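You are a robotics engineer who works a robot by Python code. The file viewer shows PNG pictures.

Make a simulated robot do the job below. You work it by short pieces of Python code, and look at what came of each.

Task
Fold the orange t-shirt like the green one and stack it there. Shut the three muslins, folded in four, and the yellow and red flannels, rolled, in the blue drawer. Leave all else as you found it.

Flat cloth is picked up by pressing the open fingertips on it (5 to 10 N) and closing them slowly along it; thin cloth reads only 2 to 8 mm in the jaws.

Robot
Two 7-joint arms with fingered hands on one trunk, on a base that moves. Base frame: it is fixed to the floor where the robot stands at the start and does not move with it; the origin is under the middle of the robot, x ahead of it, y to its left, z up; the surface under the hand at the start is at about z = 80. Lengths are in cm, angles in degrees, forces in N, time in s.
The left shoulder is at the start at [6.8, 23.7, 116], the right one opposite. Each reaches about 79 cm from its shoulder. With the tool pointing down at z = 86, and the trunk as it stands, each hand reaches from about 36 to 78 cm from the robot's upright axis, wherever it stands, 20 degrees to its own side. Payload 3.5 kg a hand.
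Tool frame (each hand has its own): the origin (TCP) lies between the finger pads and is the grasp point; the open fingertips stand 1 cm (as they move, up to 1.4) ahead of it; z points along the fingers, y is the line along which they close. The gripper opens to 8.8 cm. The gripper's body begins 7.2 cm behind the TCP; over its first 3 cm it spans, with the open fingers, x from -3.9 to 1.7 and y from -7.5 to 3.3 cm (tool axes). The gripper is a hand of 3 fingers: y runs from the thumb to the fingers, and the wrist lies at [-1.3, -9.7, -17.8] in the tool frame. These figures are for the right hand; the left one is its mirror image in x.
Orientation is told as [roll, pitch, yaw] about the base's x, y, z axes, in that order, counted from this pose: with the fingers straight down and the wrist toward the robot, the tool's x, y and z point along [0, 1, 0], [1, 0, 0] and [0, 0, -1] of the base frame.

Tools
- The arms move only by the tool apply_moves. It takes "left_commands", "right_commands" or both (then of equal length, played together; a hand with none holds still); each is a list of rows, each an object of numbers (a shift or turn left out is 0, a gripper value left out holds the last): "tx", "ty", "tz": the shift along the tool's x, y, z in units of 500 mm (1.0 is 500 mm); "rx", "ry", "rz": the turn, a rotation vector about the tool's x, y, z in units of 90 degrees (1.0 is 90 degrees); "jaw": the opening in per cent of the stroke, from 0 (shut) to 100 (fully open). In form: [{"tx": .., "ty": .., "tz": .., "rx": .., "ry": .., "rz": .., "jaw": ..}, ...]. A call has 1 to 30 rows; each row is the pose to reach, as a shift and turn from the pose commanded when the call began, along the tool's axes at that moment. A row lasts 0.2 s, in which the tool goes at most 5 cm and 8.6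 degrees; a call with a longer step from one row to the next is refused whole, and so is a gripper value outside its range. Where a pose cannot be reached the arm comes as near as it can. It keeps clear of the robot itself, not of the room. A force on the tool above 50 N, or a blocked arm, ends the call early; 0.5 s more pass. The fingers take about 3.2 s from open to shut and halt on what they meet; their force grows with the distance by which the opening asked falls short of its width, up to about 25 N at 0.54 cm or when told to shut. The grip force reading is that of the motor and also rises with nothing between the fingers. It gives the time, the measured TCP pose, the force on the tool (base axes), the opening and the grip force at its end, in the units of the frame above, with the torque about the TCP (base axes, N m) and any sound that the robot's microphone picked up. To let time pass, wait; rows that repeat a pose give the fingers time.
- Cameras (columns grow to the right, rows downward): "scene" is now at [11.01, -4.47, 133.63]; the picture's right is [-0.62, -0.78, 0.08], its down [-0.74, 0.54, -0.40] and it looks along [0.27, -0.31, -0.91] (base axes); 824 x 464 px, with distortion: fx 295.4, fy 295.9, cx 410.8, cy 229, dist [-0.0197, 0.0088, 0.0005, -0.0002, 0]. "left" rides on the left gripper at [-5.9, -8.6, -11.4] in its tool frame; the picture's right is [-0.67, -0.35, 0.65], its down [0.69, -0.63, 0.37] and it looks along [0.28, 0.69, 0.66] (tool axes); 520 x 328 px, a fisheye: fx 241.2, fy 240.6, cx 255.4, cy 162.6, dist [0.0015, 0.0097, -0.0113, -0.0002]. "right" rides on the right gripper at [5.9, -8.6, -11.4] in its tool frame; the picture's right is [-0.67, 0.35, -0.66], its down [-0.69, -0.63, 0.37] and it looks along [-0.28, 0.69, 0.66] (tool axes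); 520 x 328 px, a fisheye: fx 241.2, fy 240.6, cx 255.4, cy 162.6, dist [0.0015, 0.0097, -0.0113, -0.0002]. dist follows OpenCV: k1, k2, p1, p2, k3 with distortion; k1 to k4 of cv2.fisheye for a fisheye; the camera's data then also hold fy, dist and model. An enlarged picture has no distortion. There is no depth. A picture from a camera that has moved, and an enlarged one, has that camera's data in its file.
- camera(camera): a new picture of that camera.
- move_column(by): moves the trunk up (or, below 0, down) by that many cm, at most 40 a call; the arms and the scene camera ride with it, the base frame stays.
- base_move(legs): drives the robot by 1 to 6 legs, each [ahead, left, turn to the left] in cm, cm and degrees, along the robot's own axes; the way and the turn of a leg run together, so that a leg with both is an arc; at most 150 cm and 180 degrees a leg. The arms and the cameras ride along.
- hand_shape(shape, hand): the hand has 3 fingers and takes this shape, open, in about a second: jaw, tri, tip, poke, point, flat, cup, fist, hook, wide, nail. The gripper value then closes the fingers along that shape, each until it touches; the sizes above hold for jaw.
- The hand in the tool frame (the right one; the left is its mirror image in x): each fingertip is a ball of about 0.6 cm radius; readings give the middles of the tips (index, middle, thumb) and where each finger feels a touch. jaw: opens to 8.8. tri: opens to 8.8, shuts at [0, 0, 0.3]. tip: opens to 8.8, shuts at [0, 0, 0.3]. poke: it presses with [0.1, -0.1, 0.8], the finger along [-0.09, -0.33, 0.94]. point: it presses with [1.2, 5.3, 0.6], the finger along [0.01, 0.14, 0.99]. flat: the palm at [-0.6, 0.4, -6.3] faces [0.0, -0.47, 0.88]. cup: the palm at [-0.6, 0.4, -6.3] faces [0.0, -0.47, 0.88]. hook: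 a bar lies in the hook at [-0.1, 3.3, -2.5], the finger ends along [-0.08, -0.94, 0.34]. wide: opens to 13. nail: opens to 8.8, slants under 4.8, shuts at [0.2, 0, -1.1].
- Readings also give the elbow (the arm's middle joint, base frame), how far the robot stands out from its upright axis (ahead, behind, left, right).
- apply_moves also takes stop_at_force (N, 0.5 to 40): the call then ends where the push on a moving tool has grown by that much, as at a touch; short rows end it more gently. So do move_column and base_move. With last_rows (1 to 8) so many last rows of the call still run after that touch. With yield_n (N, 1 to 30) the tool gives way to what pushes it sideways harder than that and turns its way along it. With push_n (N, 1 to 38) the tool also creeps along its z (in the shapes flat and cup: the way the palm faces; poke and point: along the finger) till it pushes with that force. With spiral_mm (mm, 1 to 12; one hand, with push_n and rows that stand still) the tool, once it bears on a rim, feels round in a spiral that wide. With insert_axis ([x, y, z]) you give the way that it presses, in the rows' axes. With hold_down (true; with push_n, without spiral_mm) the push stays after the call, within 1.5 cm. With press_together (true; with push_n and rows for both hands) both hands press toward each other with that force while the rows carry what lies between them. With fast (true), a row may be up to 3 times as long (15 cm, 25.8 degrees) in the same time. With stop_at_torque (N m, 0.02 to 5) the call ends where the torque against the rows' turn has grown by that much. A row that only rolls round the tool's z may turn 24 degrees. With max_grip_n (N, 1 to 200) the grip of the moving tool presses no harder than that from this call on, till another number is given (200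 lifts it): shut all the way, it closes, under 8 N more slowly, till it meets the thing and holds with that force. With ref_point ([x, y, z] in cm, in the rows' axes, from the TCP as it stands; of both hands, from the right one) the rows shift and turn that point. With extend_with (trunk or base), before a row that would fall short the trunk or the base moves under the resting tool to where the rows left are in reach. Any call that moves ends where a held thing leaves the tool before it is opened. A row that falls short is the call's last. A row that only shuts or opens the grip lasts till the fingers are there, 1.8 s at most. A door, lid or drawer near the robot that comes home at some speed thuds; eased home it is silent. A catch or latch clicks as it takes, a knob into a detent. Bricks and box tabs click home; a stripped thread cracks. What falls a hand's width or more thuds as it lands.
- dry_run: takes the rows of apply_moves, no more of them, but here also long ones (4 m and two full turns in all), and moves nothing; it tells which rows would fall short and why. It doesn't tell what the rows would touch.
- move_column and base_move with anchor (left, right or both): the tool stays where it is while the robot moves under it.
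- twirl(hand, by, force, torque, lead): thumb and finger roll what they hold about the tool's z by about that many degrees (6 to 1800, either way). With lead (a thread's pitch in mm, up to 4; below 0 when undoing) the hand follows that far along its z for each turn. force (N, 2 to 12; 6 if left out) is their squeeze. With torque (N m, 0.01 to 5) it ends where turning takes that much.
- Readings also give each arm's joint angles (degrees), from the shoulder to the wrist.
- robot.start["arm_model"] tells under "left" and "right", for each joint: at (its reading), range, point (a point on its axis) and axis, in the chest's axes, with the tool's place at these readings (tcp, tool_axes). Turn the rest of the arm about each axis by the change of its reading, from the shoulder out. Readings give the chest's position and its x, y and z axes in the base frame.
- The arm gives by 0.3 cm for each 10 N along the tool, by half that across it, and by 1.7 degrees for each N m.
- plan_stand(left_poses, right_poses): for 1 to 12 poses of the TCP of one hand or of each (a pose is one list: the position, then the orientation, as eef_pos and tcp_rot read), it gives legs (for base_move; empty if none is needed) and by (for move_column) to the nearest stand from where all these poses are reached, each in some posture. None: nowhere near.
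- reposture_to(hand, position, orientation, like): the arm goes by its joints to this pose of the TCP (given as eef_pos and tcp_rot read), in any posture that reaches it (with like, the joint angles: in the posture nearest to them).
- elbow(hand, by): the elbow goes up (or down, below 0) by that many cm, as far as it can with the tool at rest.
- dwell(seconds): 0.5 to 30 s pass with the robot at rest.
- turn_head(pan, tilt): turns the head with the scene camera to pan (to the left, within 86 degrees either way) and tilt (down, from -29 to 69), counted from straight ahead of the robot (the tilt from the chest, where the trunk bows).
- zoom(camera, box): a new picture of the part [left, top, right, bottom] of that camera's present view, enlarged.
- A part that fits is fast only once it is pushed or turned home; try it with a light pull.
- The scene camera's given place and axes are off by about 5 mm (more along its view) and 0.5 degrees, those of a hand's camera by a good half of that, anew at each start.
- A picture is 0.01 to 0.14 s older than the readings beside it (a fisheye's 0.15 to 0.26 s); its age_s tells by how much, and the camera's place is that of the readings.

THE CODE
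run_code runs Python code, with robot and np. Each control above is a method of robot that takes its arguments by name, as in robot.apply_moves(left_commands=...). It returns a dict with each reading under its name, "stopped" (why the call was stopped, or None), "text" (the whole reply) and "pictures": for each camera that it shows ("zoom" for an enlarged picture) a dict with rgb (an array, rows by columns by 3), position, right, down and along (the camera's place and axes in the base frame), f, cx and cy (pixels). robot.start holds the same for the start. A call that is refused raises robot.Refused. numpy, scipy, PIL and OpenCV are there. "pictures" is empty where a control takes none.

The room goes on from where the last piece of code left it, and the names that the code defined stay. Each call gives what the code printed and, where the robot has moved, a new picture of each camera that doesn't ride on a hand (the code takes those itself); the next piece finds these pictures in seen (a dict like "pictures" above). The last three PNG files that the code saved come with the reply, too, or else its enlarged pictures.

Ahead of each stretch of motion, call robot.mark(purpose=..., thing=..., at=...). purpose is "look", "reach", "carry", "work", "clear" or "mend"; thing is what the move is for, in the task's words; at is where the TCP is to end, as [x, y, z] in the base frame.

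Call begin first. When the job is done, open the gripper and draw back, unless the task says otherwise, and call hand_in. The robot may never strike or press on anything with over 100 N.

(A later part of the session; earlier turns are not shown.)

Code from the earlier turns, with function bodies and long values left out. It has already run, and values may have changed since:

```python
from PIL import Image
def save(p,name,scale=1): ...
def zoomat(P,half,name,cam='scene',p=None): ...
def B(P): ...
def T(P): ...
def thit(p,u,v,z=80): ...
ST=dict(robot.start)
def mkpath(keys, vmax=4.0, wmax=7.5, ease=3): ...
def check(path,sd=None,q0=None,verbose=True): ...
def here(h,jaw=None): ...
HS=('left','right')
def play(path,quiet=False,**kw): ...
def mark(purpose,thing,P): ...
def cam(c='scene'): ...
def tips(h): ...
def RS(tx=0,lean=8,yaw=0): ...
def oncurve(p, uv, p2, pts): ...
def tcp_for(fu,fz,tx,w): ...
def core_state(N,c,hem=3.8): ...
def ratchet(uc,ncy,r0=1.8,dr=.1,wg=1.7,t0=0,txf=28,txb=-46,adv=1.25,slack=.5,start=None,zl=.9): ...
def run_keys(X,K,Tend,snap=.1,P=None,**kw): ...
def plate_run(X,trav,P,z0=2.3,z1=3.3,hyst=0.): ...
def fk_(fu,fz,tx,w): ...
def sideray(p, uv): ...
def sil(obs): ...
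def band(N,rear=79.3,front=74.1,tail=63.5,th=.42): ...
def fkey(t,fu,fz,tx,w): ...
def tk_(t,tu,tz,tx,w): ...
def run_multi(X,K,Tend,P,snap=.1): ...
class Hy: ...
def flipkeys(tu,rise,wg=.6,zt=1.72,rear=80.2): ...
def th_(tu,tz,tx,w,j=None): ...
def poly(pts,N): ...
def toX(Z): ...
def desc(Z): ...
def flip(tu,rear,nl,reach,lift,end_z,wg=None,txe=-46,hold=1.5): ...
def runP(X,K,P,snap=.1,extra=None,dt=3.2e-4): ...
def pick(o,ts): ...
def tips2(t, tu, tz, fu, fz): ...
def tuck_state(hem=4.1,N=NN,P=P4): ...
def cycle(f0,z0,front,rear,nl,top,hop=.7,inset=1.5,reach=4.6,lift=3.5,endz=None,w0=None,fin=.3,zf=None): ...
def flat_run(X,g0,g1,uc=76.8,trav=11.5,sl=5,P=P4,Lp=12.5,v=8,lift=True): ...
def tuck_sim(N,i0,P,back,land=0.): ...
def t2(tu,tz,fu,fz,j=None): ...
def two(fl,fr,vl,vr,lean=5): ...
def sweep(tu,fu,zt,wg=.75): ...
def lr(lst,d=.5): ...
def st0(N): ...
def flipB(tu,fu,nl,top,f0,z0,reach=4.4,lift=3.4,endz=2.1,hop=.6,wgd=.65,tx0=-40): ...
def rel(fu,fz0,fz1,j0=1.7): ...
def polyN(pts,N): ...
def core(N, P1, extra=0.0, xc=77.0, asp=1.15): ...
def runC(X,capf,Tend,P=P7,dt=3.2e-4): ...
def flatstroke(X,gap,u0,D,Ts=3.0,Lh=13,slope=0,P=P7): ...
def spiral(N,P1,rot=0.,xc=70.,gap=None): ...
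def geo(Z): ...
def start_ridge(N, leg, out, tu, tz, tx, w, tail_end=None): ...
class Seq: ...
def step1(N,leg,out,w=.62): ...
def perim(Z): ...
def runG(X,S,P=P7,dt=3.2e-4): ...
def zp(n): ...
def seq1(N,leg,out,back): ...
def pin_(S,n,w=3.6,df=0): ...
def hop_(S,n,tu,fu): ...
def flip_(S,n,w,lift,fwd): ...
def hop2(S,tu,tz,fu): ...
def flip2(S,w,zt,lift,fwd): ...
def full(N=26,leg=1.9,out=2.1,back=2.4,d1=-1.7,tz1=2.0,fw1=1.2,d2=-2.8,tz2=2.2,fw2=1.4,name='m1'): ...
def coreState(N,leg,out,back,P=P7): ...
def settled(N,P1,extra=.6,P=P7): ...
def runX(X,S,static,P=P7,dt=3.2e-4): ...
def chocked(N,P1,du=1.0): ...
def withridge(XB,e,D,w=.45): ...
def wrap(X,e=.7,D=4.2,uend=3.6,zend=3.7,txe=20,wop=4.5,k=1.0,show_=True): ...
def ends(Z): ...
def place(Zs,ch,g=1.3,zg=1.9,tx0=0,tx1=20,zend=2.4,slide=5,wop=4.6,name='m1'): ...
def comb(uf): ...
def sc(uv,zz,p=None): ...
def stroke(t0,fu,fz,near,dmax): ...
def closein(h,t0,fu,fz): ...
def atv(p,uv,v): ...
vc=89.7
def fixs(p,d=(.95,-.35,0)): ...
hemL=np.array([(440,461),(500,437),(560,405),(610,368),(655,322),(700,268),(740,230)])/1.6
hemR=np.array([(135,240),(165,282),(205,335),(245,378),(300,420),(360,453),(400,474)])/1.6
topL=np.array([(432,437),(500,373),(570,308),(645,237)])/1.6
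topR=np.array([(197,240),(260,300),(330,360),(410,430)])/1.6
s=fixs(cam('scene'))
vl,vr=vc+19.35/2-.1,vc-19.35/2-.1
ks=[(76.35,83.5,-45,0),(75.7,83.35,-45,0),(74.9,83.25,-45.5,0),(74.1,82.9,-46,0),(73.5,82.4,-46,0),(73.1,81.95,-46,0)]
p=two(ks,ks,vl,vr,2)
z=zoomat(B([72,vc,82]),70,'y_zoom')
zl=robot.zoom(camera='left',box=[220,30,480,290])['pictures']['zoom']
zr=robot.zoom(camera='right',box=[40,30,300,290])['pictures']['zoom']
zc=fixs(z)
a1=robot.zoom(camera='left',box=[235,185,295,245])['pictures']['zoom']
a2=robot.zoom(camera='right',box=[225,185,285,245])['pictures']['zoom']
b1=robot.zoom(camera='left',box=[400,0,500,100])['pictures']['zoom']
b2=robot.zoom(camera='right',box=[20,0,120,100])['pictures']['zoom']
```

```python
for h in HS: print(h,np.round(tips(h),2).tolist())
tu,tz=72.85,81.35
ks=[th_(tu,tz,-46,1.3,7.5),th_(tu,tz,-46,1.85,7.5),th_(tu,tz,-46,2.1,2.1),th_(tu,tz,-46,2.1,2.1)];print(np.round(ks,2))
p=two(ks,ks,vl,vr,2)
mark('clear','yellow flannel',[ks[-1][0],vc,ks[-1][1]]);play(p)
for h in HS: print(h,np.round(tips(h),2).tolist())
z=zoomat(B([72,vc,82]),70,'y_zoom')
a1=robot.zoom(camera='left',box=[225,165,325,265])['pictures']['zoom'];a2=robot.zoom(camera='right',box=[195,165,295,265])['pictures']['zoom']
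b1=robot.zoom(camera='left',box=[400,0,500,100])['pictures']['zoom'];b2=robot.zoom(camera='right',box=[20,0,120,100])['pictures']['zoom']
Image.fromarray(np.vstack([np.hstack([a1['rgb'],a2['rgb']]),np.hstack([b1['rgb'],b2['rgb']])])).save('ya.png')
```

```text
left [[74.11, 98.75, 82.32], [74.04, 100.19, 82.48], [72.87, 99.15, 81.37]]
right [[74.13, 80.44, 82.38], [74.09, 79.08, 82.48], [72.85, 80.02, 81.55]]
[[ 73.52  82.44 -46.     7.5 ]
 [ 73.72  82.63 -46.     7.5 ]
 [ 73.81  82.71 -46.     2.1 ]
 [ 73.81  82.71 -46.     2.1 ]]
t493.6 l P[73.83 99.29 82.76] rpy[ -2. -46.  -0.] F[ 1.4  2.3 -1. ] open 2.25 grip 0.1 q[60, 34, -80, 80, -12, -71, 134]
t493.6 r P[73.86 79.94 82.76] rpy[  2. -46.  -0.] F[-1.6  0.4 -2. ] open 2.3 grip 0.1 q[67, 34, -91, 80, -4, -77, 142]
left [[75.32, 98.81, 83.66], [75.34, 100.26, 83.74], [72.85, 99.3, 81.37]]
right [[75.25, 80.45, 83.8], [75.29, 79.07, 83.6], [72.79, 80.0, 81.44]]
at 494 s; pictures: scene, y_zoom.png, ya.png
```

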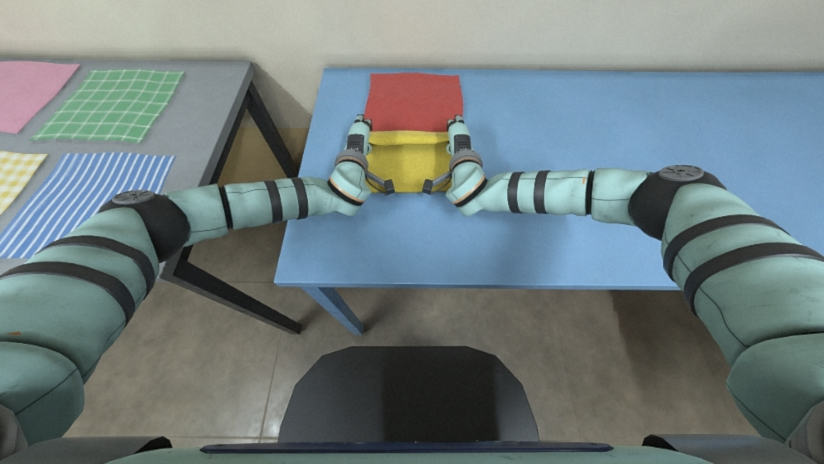

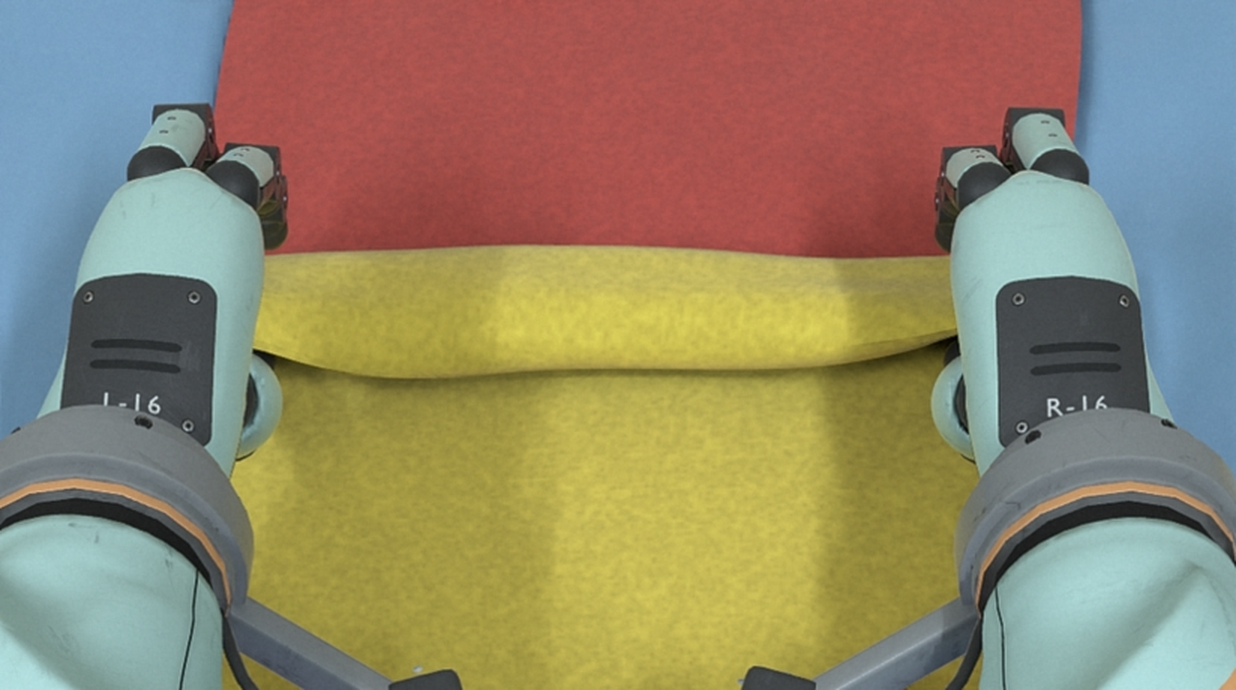

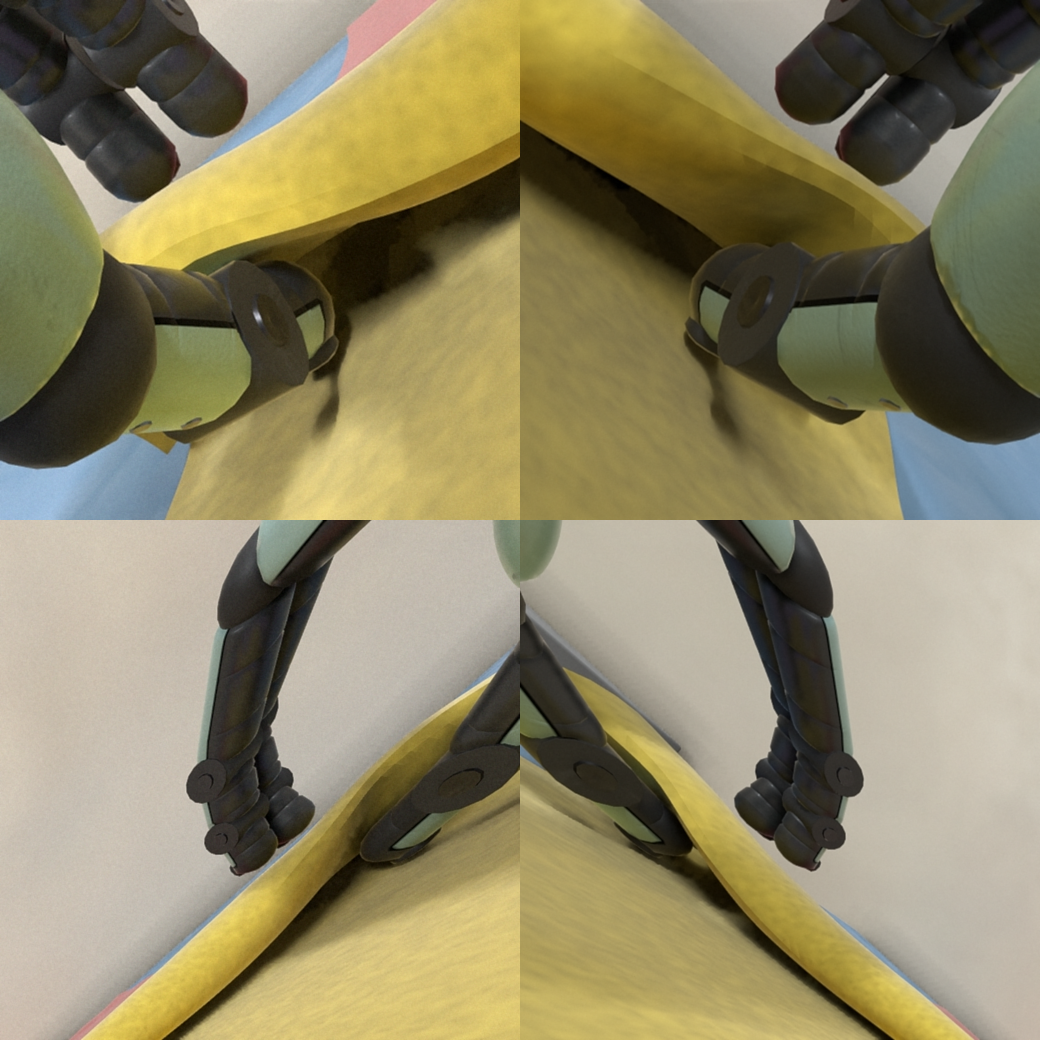

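```python
vm=(vl+vr)/2
def KK(ks,vm): return {h:[(np.array([u,vm+(sp if h=='left' else -sp),z_]),RS(tx,ln)[h],j) for u,z_,tx,sp,ln,j in ks] for h in HS}
p1=KK([(73.85+.5*min(1,i/3),82.72,-46,9.68+d,2,2.2) for i,d in enumerate((.4,1.1,2.0,3.0,4.0,4.8),1)],vm)
K=KK([(74.35,82.72,-46,14.48,2,2.2),(73.4,84.2,-42,15.2,2,2.3),(70,87.5,-28,14,3,2.7),(65,87.8,-10,10.8,4,3.1),(62.9,85.0,0,9.3,4,3.2)],vm)
p2=mkpath(K,vmax=2.8,wmax=7,ease=1);p={h:p1[h]+p2[h] for h in HS};q,e,g=check(p)
mark('clear','yellow flannel',[62.9,vm,85]);play(p)
z=zoomat(B([68,vc,81]),75,'y_zoom')
zl=robot.zoom(camera='left',box=[180,20,480,300])['pictures']['zoom'];save(zl,'zl',1.6)
zr=robot.zoom(camera='right',box=[40,20,340,300])['pictures']['zoom'];save(zr,'zr',1.6)
```

```text
N 13 err {'left': (np.float64(0.01), 0), 'right': (np.float64(0.01), 4)} gap 3.8 12 low 82.3 jump 14 {'left': [75.0, 46.0, -79.0, 102.0, 60.0, -78.0, 108.0], 'right': [84.0, 47.0, -92.0, 103.0, 60.0, -71.0, 115.0]}
t496.6 l P[62.94 98.83 84.98] rpy[-4. -0.  0.] F[ 2.9  1.5 -2.5] open 3.12 grip 0.0 q[76, 47, -81, 103, 60, -78, 110]
t496.6 r P[62.85 80.34 84.95] rpy[ 4. -0.  0.] F[ 1.2  0.4 -2.2] open 2.98 grip 0.1 q[85, 47, -93, 104, 60, -71, 116]
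at 497 s; pictures: scene, y_zoom.png, zl.png, zr.png
```

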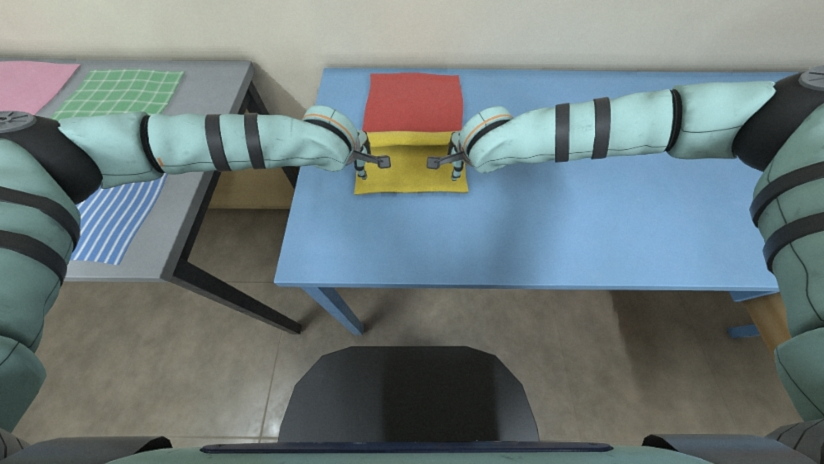

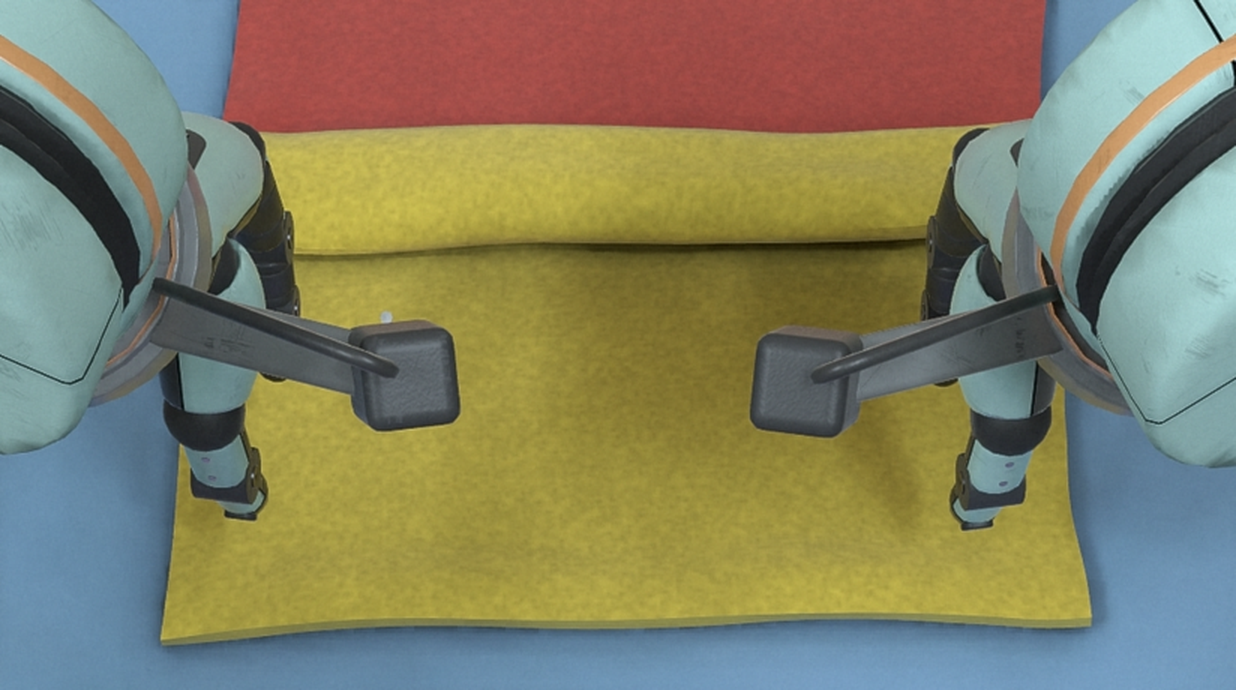

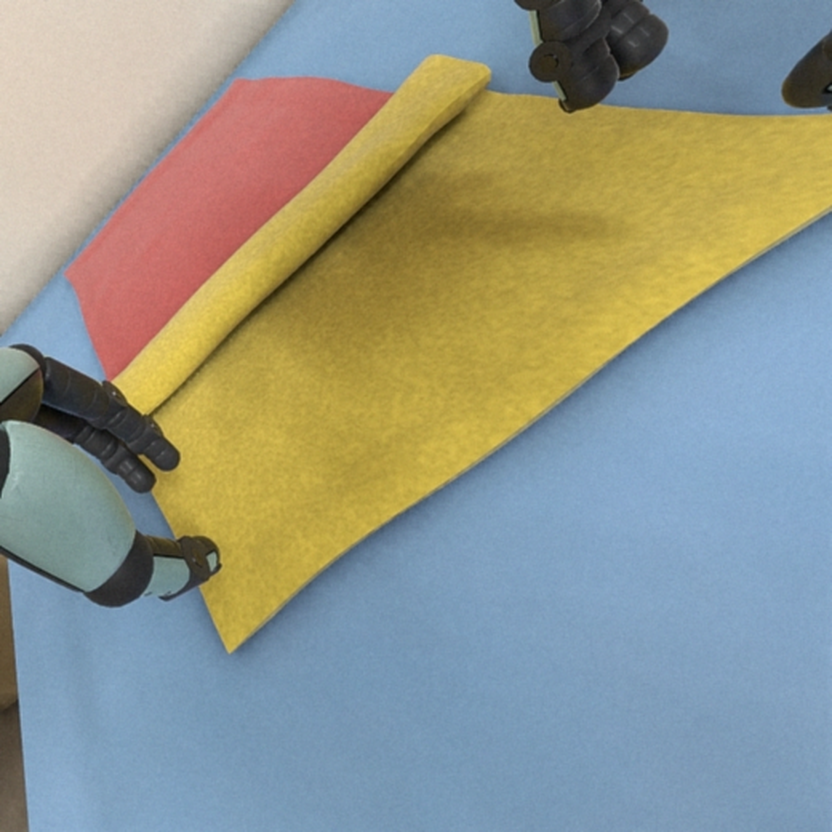

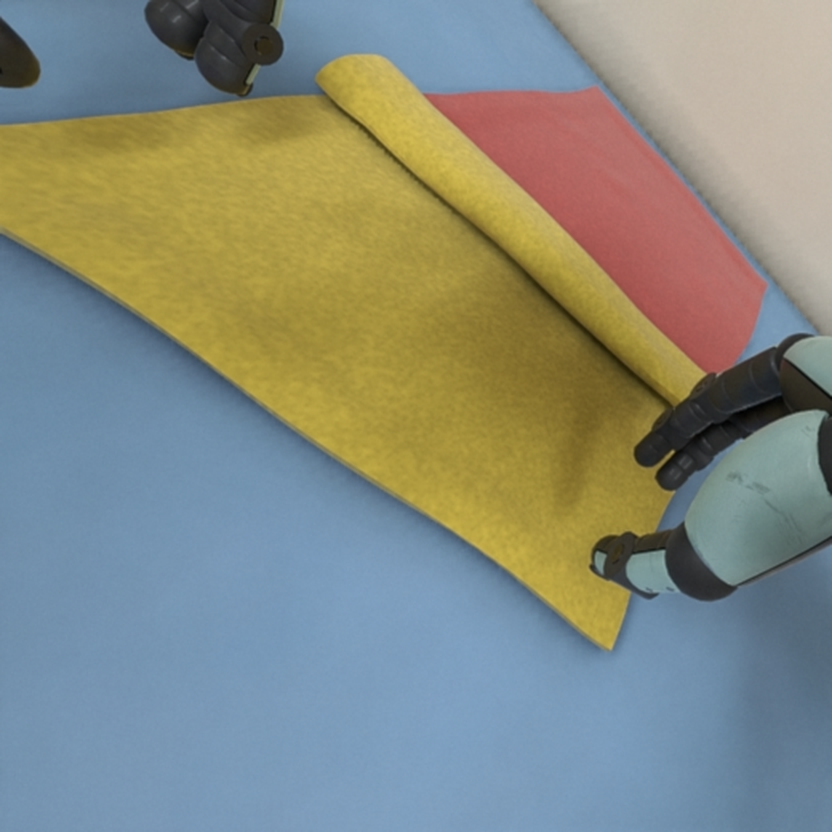

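```python
zc=fixs(z)
print('edge L',[np.round(thit(zl,a/1.6,b/1.6,80.05),1) for a,b in ((230,654),(275,612),(330,565),(440,490),(600,372))])
print('edge R',[np.round(thit(zr,a/1.6,b/1.6,80.05),1) for a,b in ((610,651),(550,605),(480,552),(350,470),(200,360))])
print('edge S',[np.round(thit(zc,a/1.5,b/1.5,80.05),1) for a,b in ((162,646),(240,637),(600,629),(980,626),(1091,627))])
nL=np.array([(150,415),(215,350),(300,262),(400,172),(488,88)])/1.6;fL=np.array([(112,380),(200,288),(300,190),(430,58)])/1.6
for uv in ((310,253),(600,243),(900,240)): print('near',oncurve(zc,np.array(uv)/1.5,zl,nL),np.round(thit(zc,uv[0]/1.5,uv[1]/1.5,81),1))
for uv in ((280,132),(560,124),(800,132),(980,126)): print('far',oncurve(zc,np.array(uv)/1.5,zl,fL),np.round(thit(zc,uv[0]/1.5,uv[1]/1.5,82),1))
print('end L',[atv(zr,np.array(uv)/1.6,102.0).tolist() for uv in ((317,78),(335,59),(378,55),(328,95))],'end R',[atv(zl,np.array(uv)/1.6,77.2).tolist() for uv in ((490,72),(470,60),(433,56),(488,90))])
```

```text
edge L [array([ 58.7, 101.5,  80. ]), array([59. , 98.9, 80. ]), array([59.3, 96.1, 80. ]), array([59.2, 91.3, 80. ]), array([59.4, 85.4, 80. ])]
edge R [array([60.1, 76.2, 80. ]), array([60.2, 79.5, 80. ]), array([60.2, 83. , 80. ]), array([59.9, 88.3, 80. ]), array([59.9, 93.7, 80. ])]
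edge S [array([ 59.3, 101.5,  80.1]), array([59.6, 99.4, 80. ]), array([60. , 89.8, 80. ]), array([60.1, 79.5, 80. ]), array([60.1, 76.5, 80. ])]
near (array([76.5, 99.1, 76.5]), np.float64(0.8)) [72.3 98.3 81. ]
near (array([75.8, 90. , 77.8]), np.float64(0.5)) [72.8 89.9 81. ]
near (array([76.7, 80.6, 77. ]), np.float64(0.1)) [73.  81.2 81. ]
far (array([77.3, 99.6, 80.8]), np.float64(0.1)) [76.1 99.3 82. ]
far (array([77.8, 91.2, 80.6]), np.float64(0.0)) [76.4 91.1 82. ]
far (array([77.2, 84. , 81. ]), np.float64(0.1)) [76.2 84.1 82. ]
far (array([77.7, 78.5, 80.7]), np.float64(0.6)) [76.4 78.8 82. ]
end L [[72.1, 102.0, 81.3], [72.9, 102.0, 82.2], [75.3, 102.0, 82.3], [72.8, 102.0, 80.5]] end R [[71.2, 77.2, 82.5], [72.1, 77.2, 83.0], [74.0, 77.2, 83.2], [71.3, 77.2, 81.7]]
at 497 s; pictures: none, as the robot has not moved
```

```python
vl,vr=98.7,79.8
def edgepinch(ue,e=.7,D=3.8,zt=80.66,zf=80.74):
    tu,fu=ue+e,ue+e+D
    pre=[t2(tu,82.2,fu,82.25),t2(tu,zt,fu,zf)]
    cl=[t2(fu-d,zt+.04,fu,zf+.02) for d in np.linspace(D,1.8,6)[1:]]
    u,z_,tx,w=cl[-1];cl[-1]=(u,z_,tx,.2);return pre,cl+[(u,z_,tx,0)]*2
(al,bl),(ar,br)=edgepinch(59.4),edgepinch(60.1)
K=two(al,ar,vl,vr,4);p1=mkpath({h:[here(h)]+K[h] for h in HS},vmax=1.4,ease=2)
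p2=two(bl,br,vl,vr,4)
arc=[(63.9,83.7,0,0),(66.4,87.1,3,0),(72.4,89.6,6,0),(77.6,87.6,5,0),(79.6,84.6,3,0),(79.9,83.0,2,0)]
al2=[bl[-1]]+arc;ar2=[br[-1]]+[(u+d,z_-.1,tx,j) for (u,z_,tx,j),d in zip(arc,(.7,.6,.5,.4,.35,.35))]
p3=mkpath(two(al2,ar2,vl,vr,4),vmax=2.2,ease=2)
pp={h:p1[h]+p2[h]+p3[h] for h in HS};print(len(p1['left']),len(p2['left']),len(p3['left']));q,e,g=check(pp)
ks=[(82,82.3,-5,2),(85,82.4,-15,3)];check(two(ks,ks,vl,vr,4),q0=q)
```

```text
5 7 13
N 25 err {'left': (np.float64(0.02), 20), 'right': (np.float64(0.02), 0)} gap 3.7 0 low 90.2 jump 9 {'left': [82.0, 18.0, -75.0, 31.0, 79.0, -51.0, 53.0], 'right': [84.0, 19.0, -86.0, 31.0, 88.0, -47.0, 54.0]}
N 2 err {'left': (np.float64(0.55), 1), 'right': (np.float64(0.19), 1)} gap 4.1 0 low 89.3 jump 18 {'left': [81.0, 8.0, -81.0, 11.0, 67.0, -25.0, 50.0], 'right': [82.0, 9.0, -90.0, 11.0, 76.0, -24.0, 50.0]}
at 497 s; pictures: none, as the robot has not moved
```

```python
mark('reach','yellow flannel',[63.4,vm,81]);r=play({h:p1[h]+p2[h] for h in HS},max_grip_n=13)
if not r.get('stopped') and min(ST[h+'_opening'] for h in HS)>.3 and max(ST[h+'_opening'] for h in HS)<1.4:
    mark('work','yellow flannel',[80,vm,83]);play(p3)
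z=zoomat(B([75,vc,82]),65,'y_zoom')
zl=robot.zoom(camera='left',box=[220,60,500,328])['pictures']['zoom'];save(zl,'zl',1.6)
zr=robot.zoom(camera='right',box=[20,60,300,328])['pictures']['zoom'];save(zr,'zr',1.6)
```

```text
t499.9 l P[62.91 98.68 81.2 ] rpy[-4. -2. -0.] F[1.5 0.1 4.8] open 0.6 grip 12.6 q[71, 44, -82, 100, 52, -74, 109]
t499.9 r P[63.69 79.75 81.11] rpy[ 4. -2. -0.] F[ 0.7 -0.2  2.7] open 1.0 grip 13.2 q[80, 45, -93, 99, 52, -68, 117]
t503.5 l P[79.91 98.84 82.86] rpy[-4.  2.  0.] F[ 1.8 -0.3  0.3] open 0.45 grip 13.0 q[81, 20, -74, 35, 77, -52, 56]
t503.5 r P[80.34 79.84 82.77] rpy[4. 2. 0.] F[ 0.2  0.6 -1. ] open 0.65 grip 13.1 q[84, 20, -84, 32, 86, -49, 54]
at 504 s; pictures: scene, y_zoom.png, zl.png, zr.png
```

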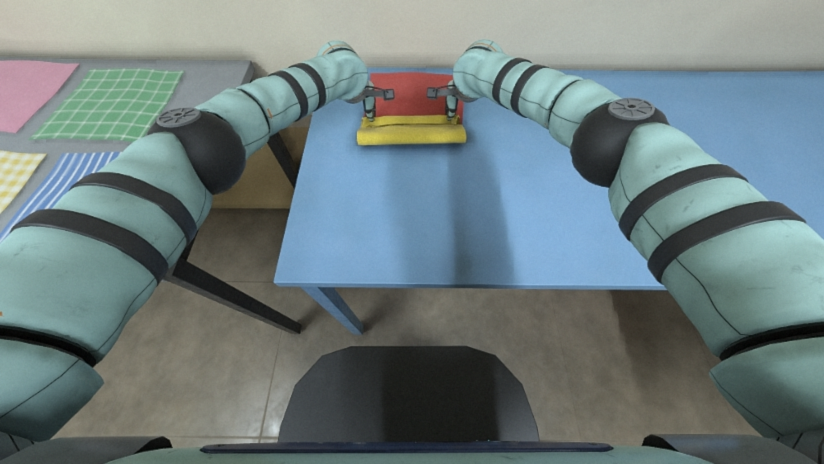

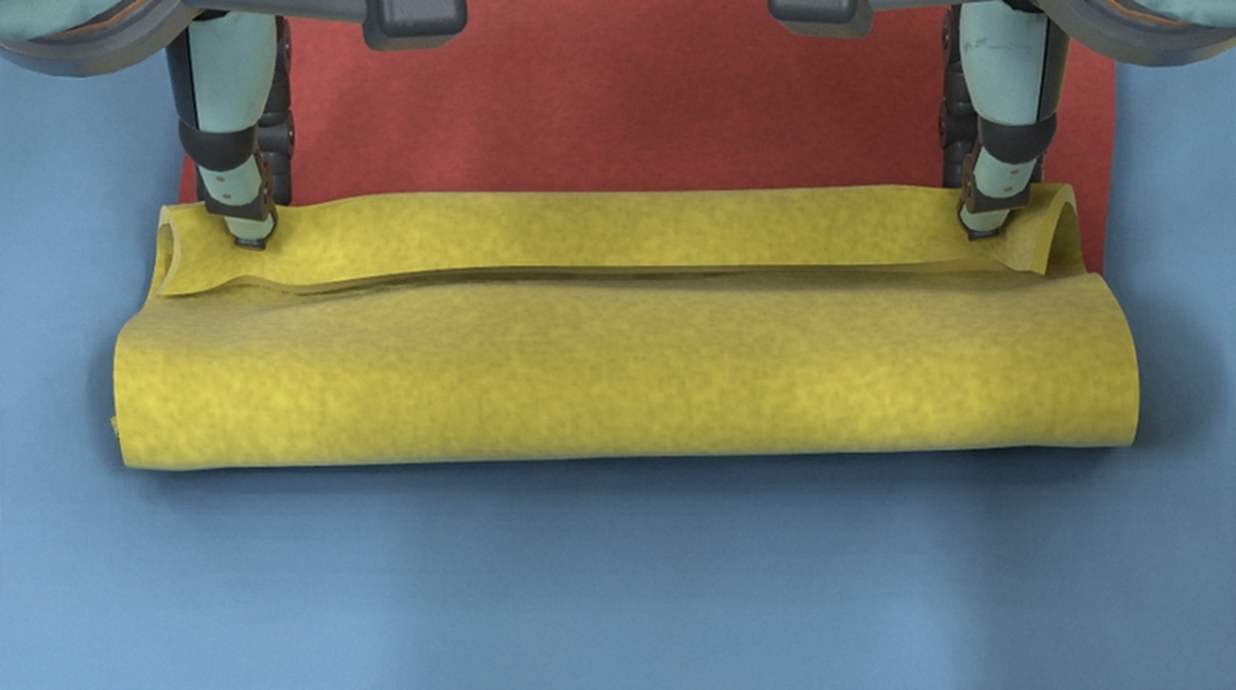

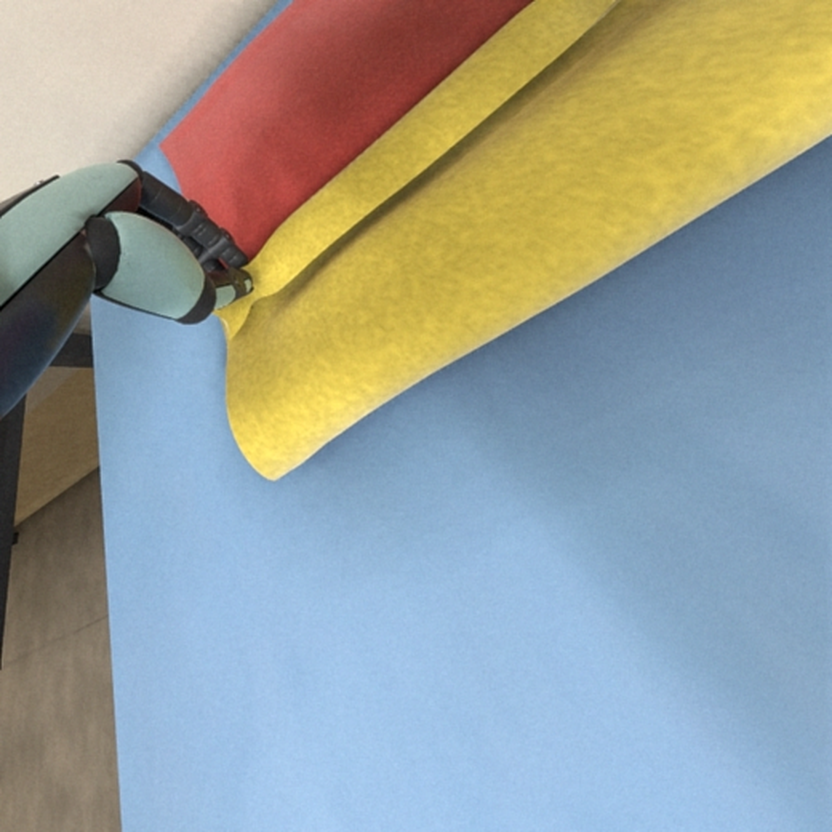

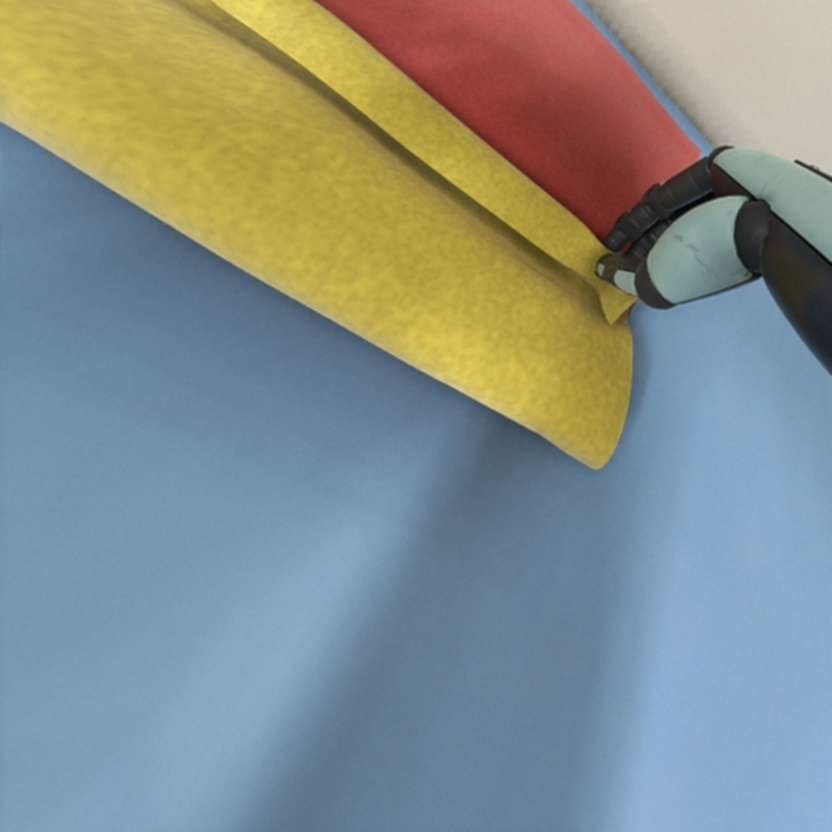

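```python
zc=fixs(z)
nL=np.array([(277,480),(340,432),(430,372),(560,302),(700,217),(830,135)])/1.6;nR=np.array([(0,122),(150,215),(330,322),(480,402),(597,469)])/1.6
for uv in ((200,468),(400,464),(620,457),(850,451),(1050,446)): print('near',oncurve(zc,np.array(uv)/1.5,zl,nL),oncurve(zc,np.array(uv)/1.5,zr,nR),np.round(thit(zc,uv[0]/1.5,uv[1]/1.5,80.7),1))
print(T(zl['position']))
print('near by hand cams',[np.round(thit(zl,*uv,81.3),1) for uv in nL[1:]],[np.round(thit(zr,*uv,81.3),1) for uv in nR[:-1]])
print('end L',[atv(zc,np.array(uv)/1.5,101.8).tolist() for uv in ((125,465),(116,410),(114,360),(122,325),(145,300),(158,260))])
print('end R',[atv(zc,np.array(uv)/1.5,76.6).tolist() for uv in ((1133,444),(1139,390),(1130,330),(1102,277),(1085,272))])
print('crest',[np.round(thit(zc,a/1.5,b/1.5,82.8),1) for a,b in ((450,283),(700,277),(950,288))])
```

```text
near (array([72. , 99.7, 81.8]), np.float64(0.2)) (array([ 74.8, 100.3,  78.8]), np.float64(54.9)) [73.  99.9 80.7]
near (array([72.2, 94.7, 81.7]), np.float64(0.7)) (array([72.7, 94.8, 81.2]), np.float64(0.7)) [73.2 94.8 80.7]
near (array([72.1, 89.3, 82.1]), np.float64(0.5)) (array([72.7, 89.3, 81.5]), np.float64(0.7)) [73.5 89.3 80.7]
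near (array([72.2, 83.6, 82.2]), np.float64(1.4)) (array([72.9, 83.5, 81.6]), np.float64(1.5)) [73.7 83.4 80.7]
near (array([75.1, 78.1, 79.5]), np.float64(71.3)) (array([73. , 78.5, 81.6]), np.float64(0.3)) [73.9 78.3 80.7]
[71.67153228 93.80542608 94.99      ]
near by hand cams [array([72.1, 98.5, 81.3]), array([72.3, 94.5, 81.3]), array([72.1, 90. , 81.3]), array([72.2, 86. , 81.3]), array([72.2, 82.9, 81.3])] [array([72.7, 95.7, 81.3]), array([72.7, 92.2, 81.3]), array([72.7, 86.9, 81.3]), array([73. , 81.2, 81.3])]
end L [[73.1, 101.8, 80.7], [73.4, 101.8, 82.3], [74.3, 101.8, 83.1], [75.9, 101.8, 82.7], [78.9, 101.8, 80.6], [81.3, 101.8, 79.7]]
end R [[72.4, 76.6, 82.3], [73.1, 76.6, 83.5], [75.3, 76.6, 83.2], [79.7, 76.6, 80.8], [82.0, 76.6, 78.9]]
crest [array([77.3, 93.6, 82.8]), array([77.5, 87.3, 82.8]), array([77.2, 80.9, 82.8])]
at 504 s; pictures: none, as the robot has not moved
```

```python
def brush(t0):
    return [th_(t0,82.5,1,1.0,4.5),th_(t0+.1,82.45,-3,1.55,4.5),th_(t0+.6,82.25,-9,2.1,4.5),th_(t0+1.4,82.0,-15,2.65,4.5),th_(t0+2.4,81.8,-21,3.2,4.5),th_(t0+3.5,81.65,-26,3.75,4.5),th_(t0+4.5,81.7,-29,4.2,4.5),th_(t0+5.1,82.4,-30,4.5,4.5)]
bl,br=brush(79.1),brush(79.4);p1=two(bl,br,vl,vr,4)
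ks=[(84.5,86.8,-22,4.9),(79,88,-8,5.4),(74.6,87.2,0,5.6)]
p2=mkpath({h:[p1[h][-1]]+two(ks,ks,97.3,81.3,7)[h] for h in HS},vmax=2.6,wmax=7,ease=1)
pp={h:p1[h]+p2[h] for h in HS};q,e,g=check(pp);print(np.round(bl,1).tolist())
if e<.3 and g>1:
    mark('work','yellow flannel',[86,vm,83.8]);play(p1,quiet=True);mark('clear','yellow flannel',[74.6,vm,87.2]);play(p2)
    z=zoomat(B([77,vc,82]),65,'y_zoom')
    zl=robot.zoom(camera='left',box=[220,40,500,308])['pictures']['zoom'];save(zl,'zl',1.6)
    zr=robot.zoom(camera='right',box=[20,40,300,308])['pictures']['zoom'];save(zr,'zr',1.6)
```

```text
N 14 err {'left': (np.float64(0.02), 10), 'right': (np.float64(0.02), 1)} gap 2.5 13 low 87.0 jump 16 {'left': [82.0, 35.0, -79.0, 69.0, 70.0, -61.0, 83.0], 'right': [89.0, 37.0, -92.0, 71.0, 74.0, -53.0, 87.0]}
[[80.2, 82.8, 1.0, 4.5], [80.6, 82.8, -3.0, 4.5], [81.3, 82.8, -9.0, 4.5], [82.3, 82.7, -15.0, 4.5], [83.5, 82.8, -21.0, 4.5], [84.7, 82.9, -26.0, 4.5], [85.9, 83.2, -29.0, 4.5], [86.6, 84.0, -30.0, 4.5]]
t508.3 l P[74.56 97.32 87.19] rpy[-7.  0. -0.] F[ 1.2  1.1 -1.1] open 5.6 grip 0.1 q[83, 36, -81, 70, 71, -60, 84]
t508.3 r P[74.43 81.32 87.24] rpy[ 7.  0. -0.] F[-0.1 -0.9  0.4] open 5.65 grip 0.2 q[92, 38, -96, 72, 75, -52, 90]
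at 508 s; pictures: scene, y_zoom.png, zl.png, zr.png
```

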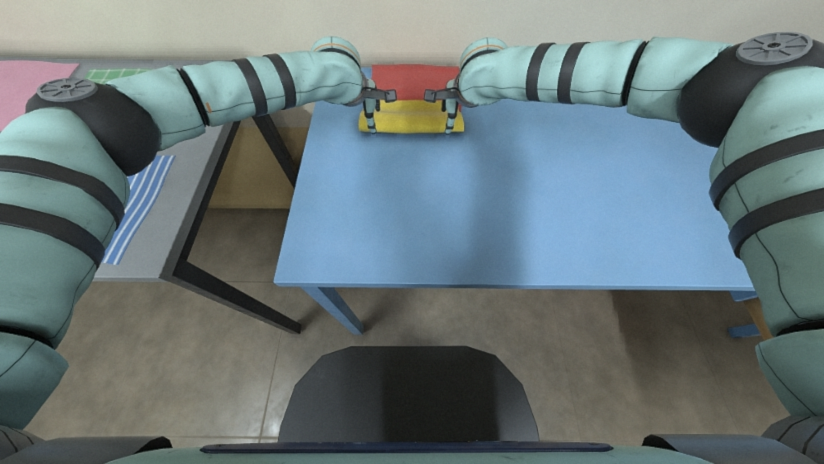

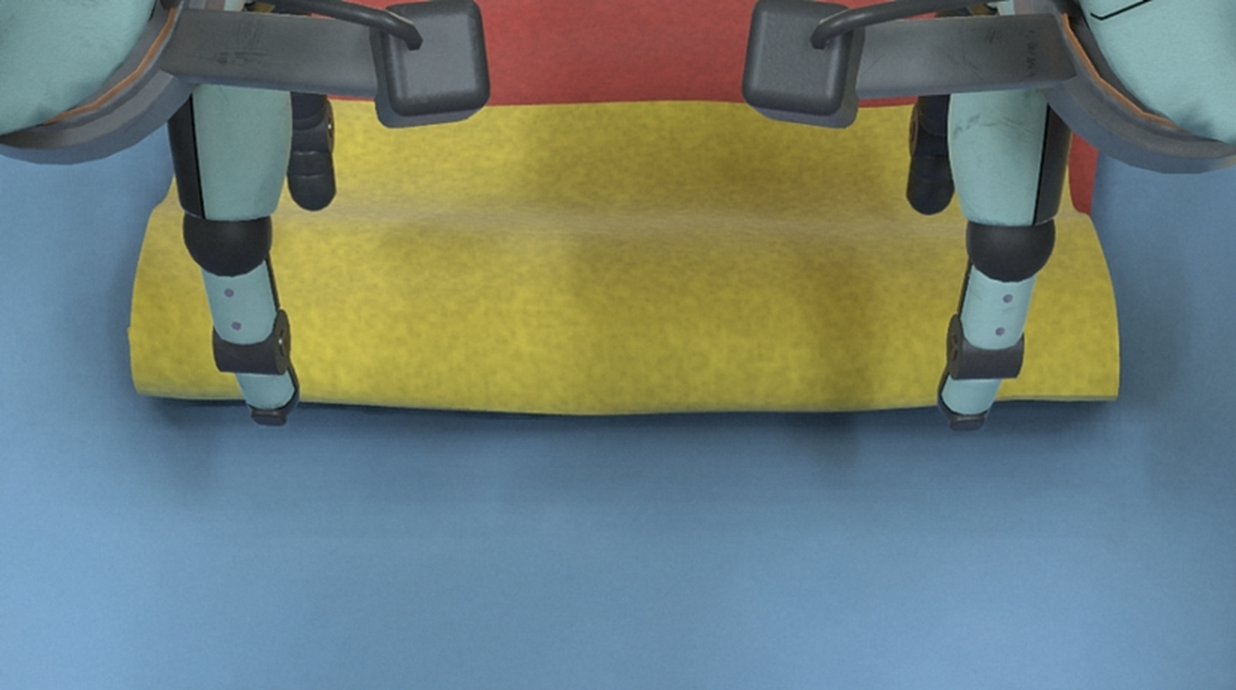

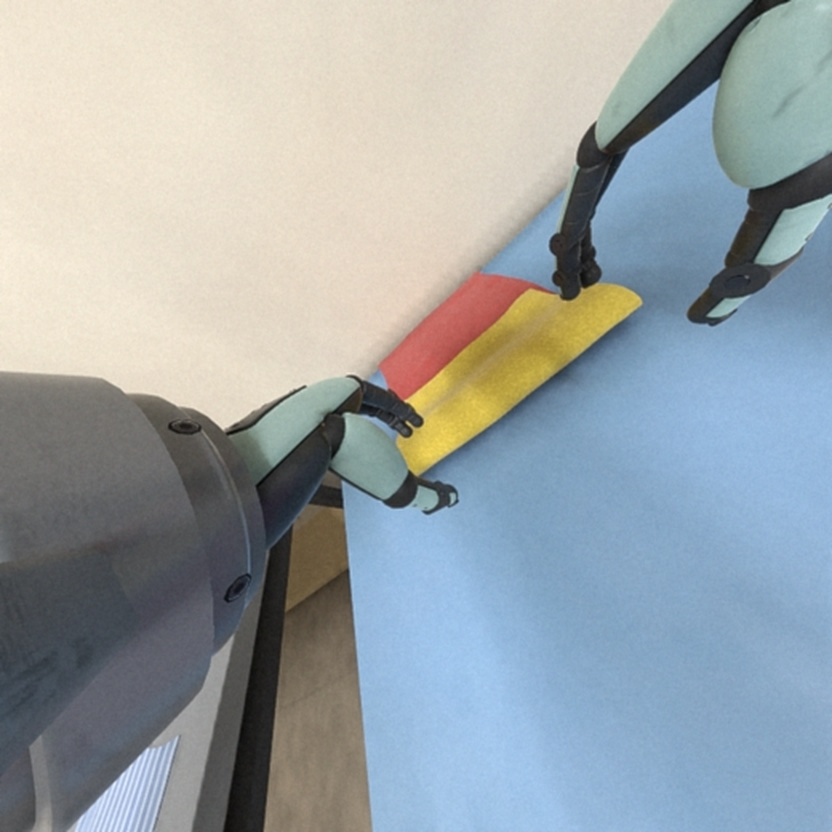

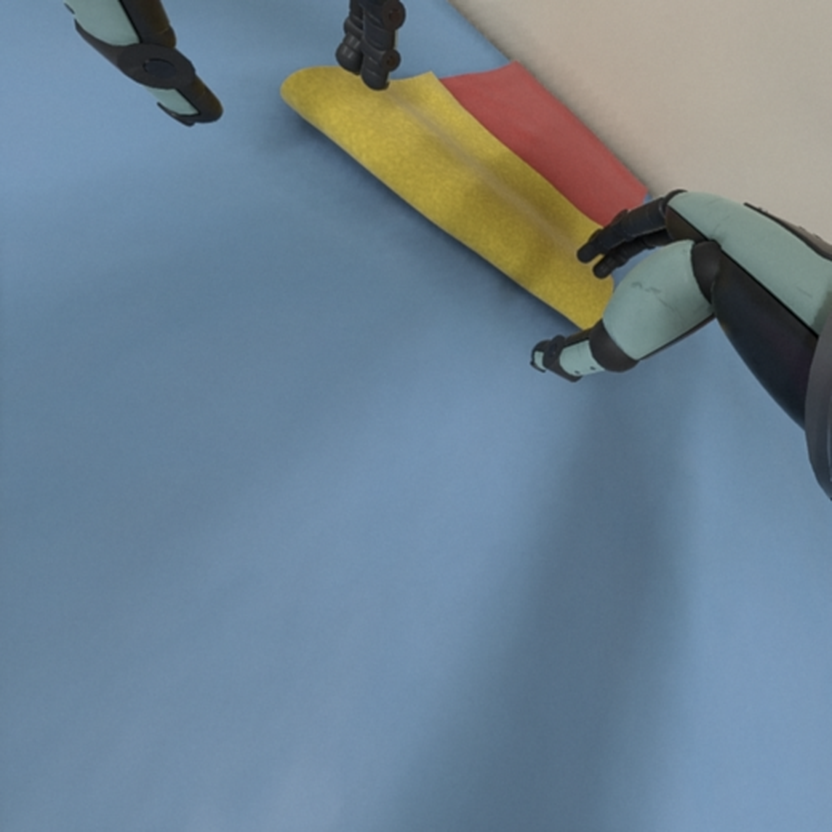

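```python
zc=fixs(z)
zl=robot.zoom(camera='left',box=[250,20,450,220])['pictures']['zoom'];save(zl,'zl',1.6)
print('near S',[np.round(thit(zc,a/1.5,b/1.5,80.7),1) for a,b in ((140,392),(350,403),(600,414),(850,411),(1110,399))])
nR=np.array([(282,95),(350,153),(430,220),(500,272),(583,329)])/1.6
for uv in ((170,395),(350,403),(600,414),(850,411)): print('near',oncurve(zc,np.array(uv)/1.5,zr,nR))
tR=np.array([(432,72),(470,115),(520,160),(570,205),(600,227)])/1.6
for uv in ((350,100),(550,103),(700,101),(880,106)): print('tail',oncurve(zc,np.array(uv)/1.5,zr,tR),np.round(thit(zc,uv[0]/1.5,uv[1]/1.5,80.8),1))
print('end L',[atv(zr,np.array(uv)/1.6,101.7).tolist() for uv in ((282,95),(284,82),(300,70),(335,66),(388,81),(410,78),(432,72))])
print('red far',[np.round(thit(zr,a/1.6,b/1.6,80.3),1) for a,b in ((514,61),(580,130),(648,194))])
za=zoomat(B([95,vc,80]),70,'ya')
```

```text
near S [array([ 77.6, 101.8,  80.7]), array([77.2, 96.3, 80.7]), array([76.9, 89.8, 80.7]), array([77. , 83.3, 80.7]), array([77.5, 76.5, 80.7])]
near (array([ 78.3, 101.2,  79.9]), np.float64(0.3))
near (array([77.8, 96.4, 80.1]), np.float64(0.1))
near (array([77.7, 89.8, 79.9]), np.float64(0.6))
near (array([77.7, 83.2, 80. ]), np.float64(1.0))
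tail (array([92.8, 97.4, 77.3]), np.float64(1.7)) [88.6 96.9 80.8]
tail (array([92.1, 91.4, 77.8]), np.float64(1.6)) [88.5 91.3 80.8]
tail (array([93.2, 87. , 77.1]), np.float64(0.8)) [88.6 87.1 80.8]
tail (array([92.9, 81.7, 77.1]), np.float64(1.8)) [88.4 82.1 80.8]
end L [[77.1, 101.7, 82.1], [77.3, 101.7, 82.9], [78.3, 101.7, 83.5], [80.4, 101.7, 83.4], [84.8, 101.7, 81.2], [87.1, 101.7, 81.0], [89.8, 101.7, 81.1]]
red far [array([104.6, 101.1,  80.3]), array([103.5,  88.6,  80.3]), array([103.8,  74.9,  80.3])]
at 508 s; pictures: zl.png, ya.png
```

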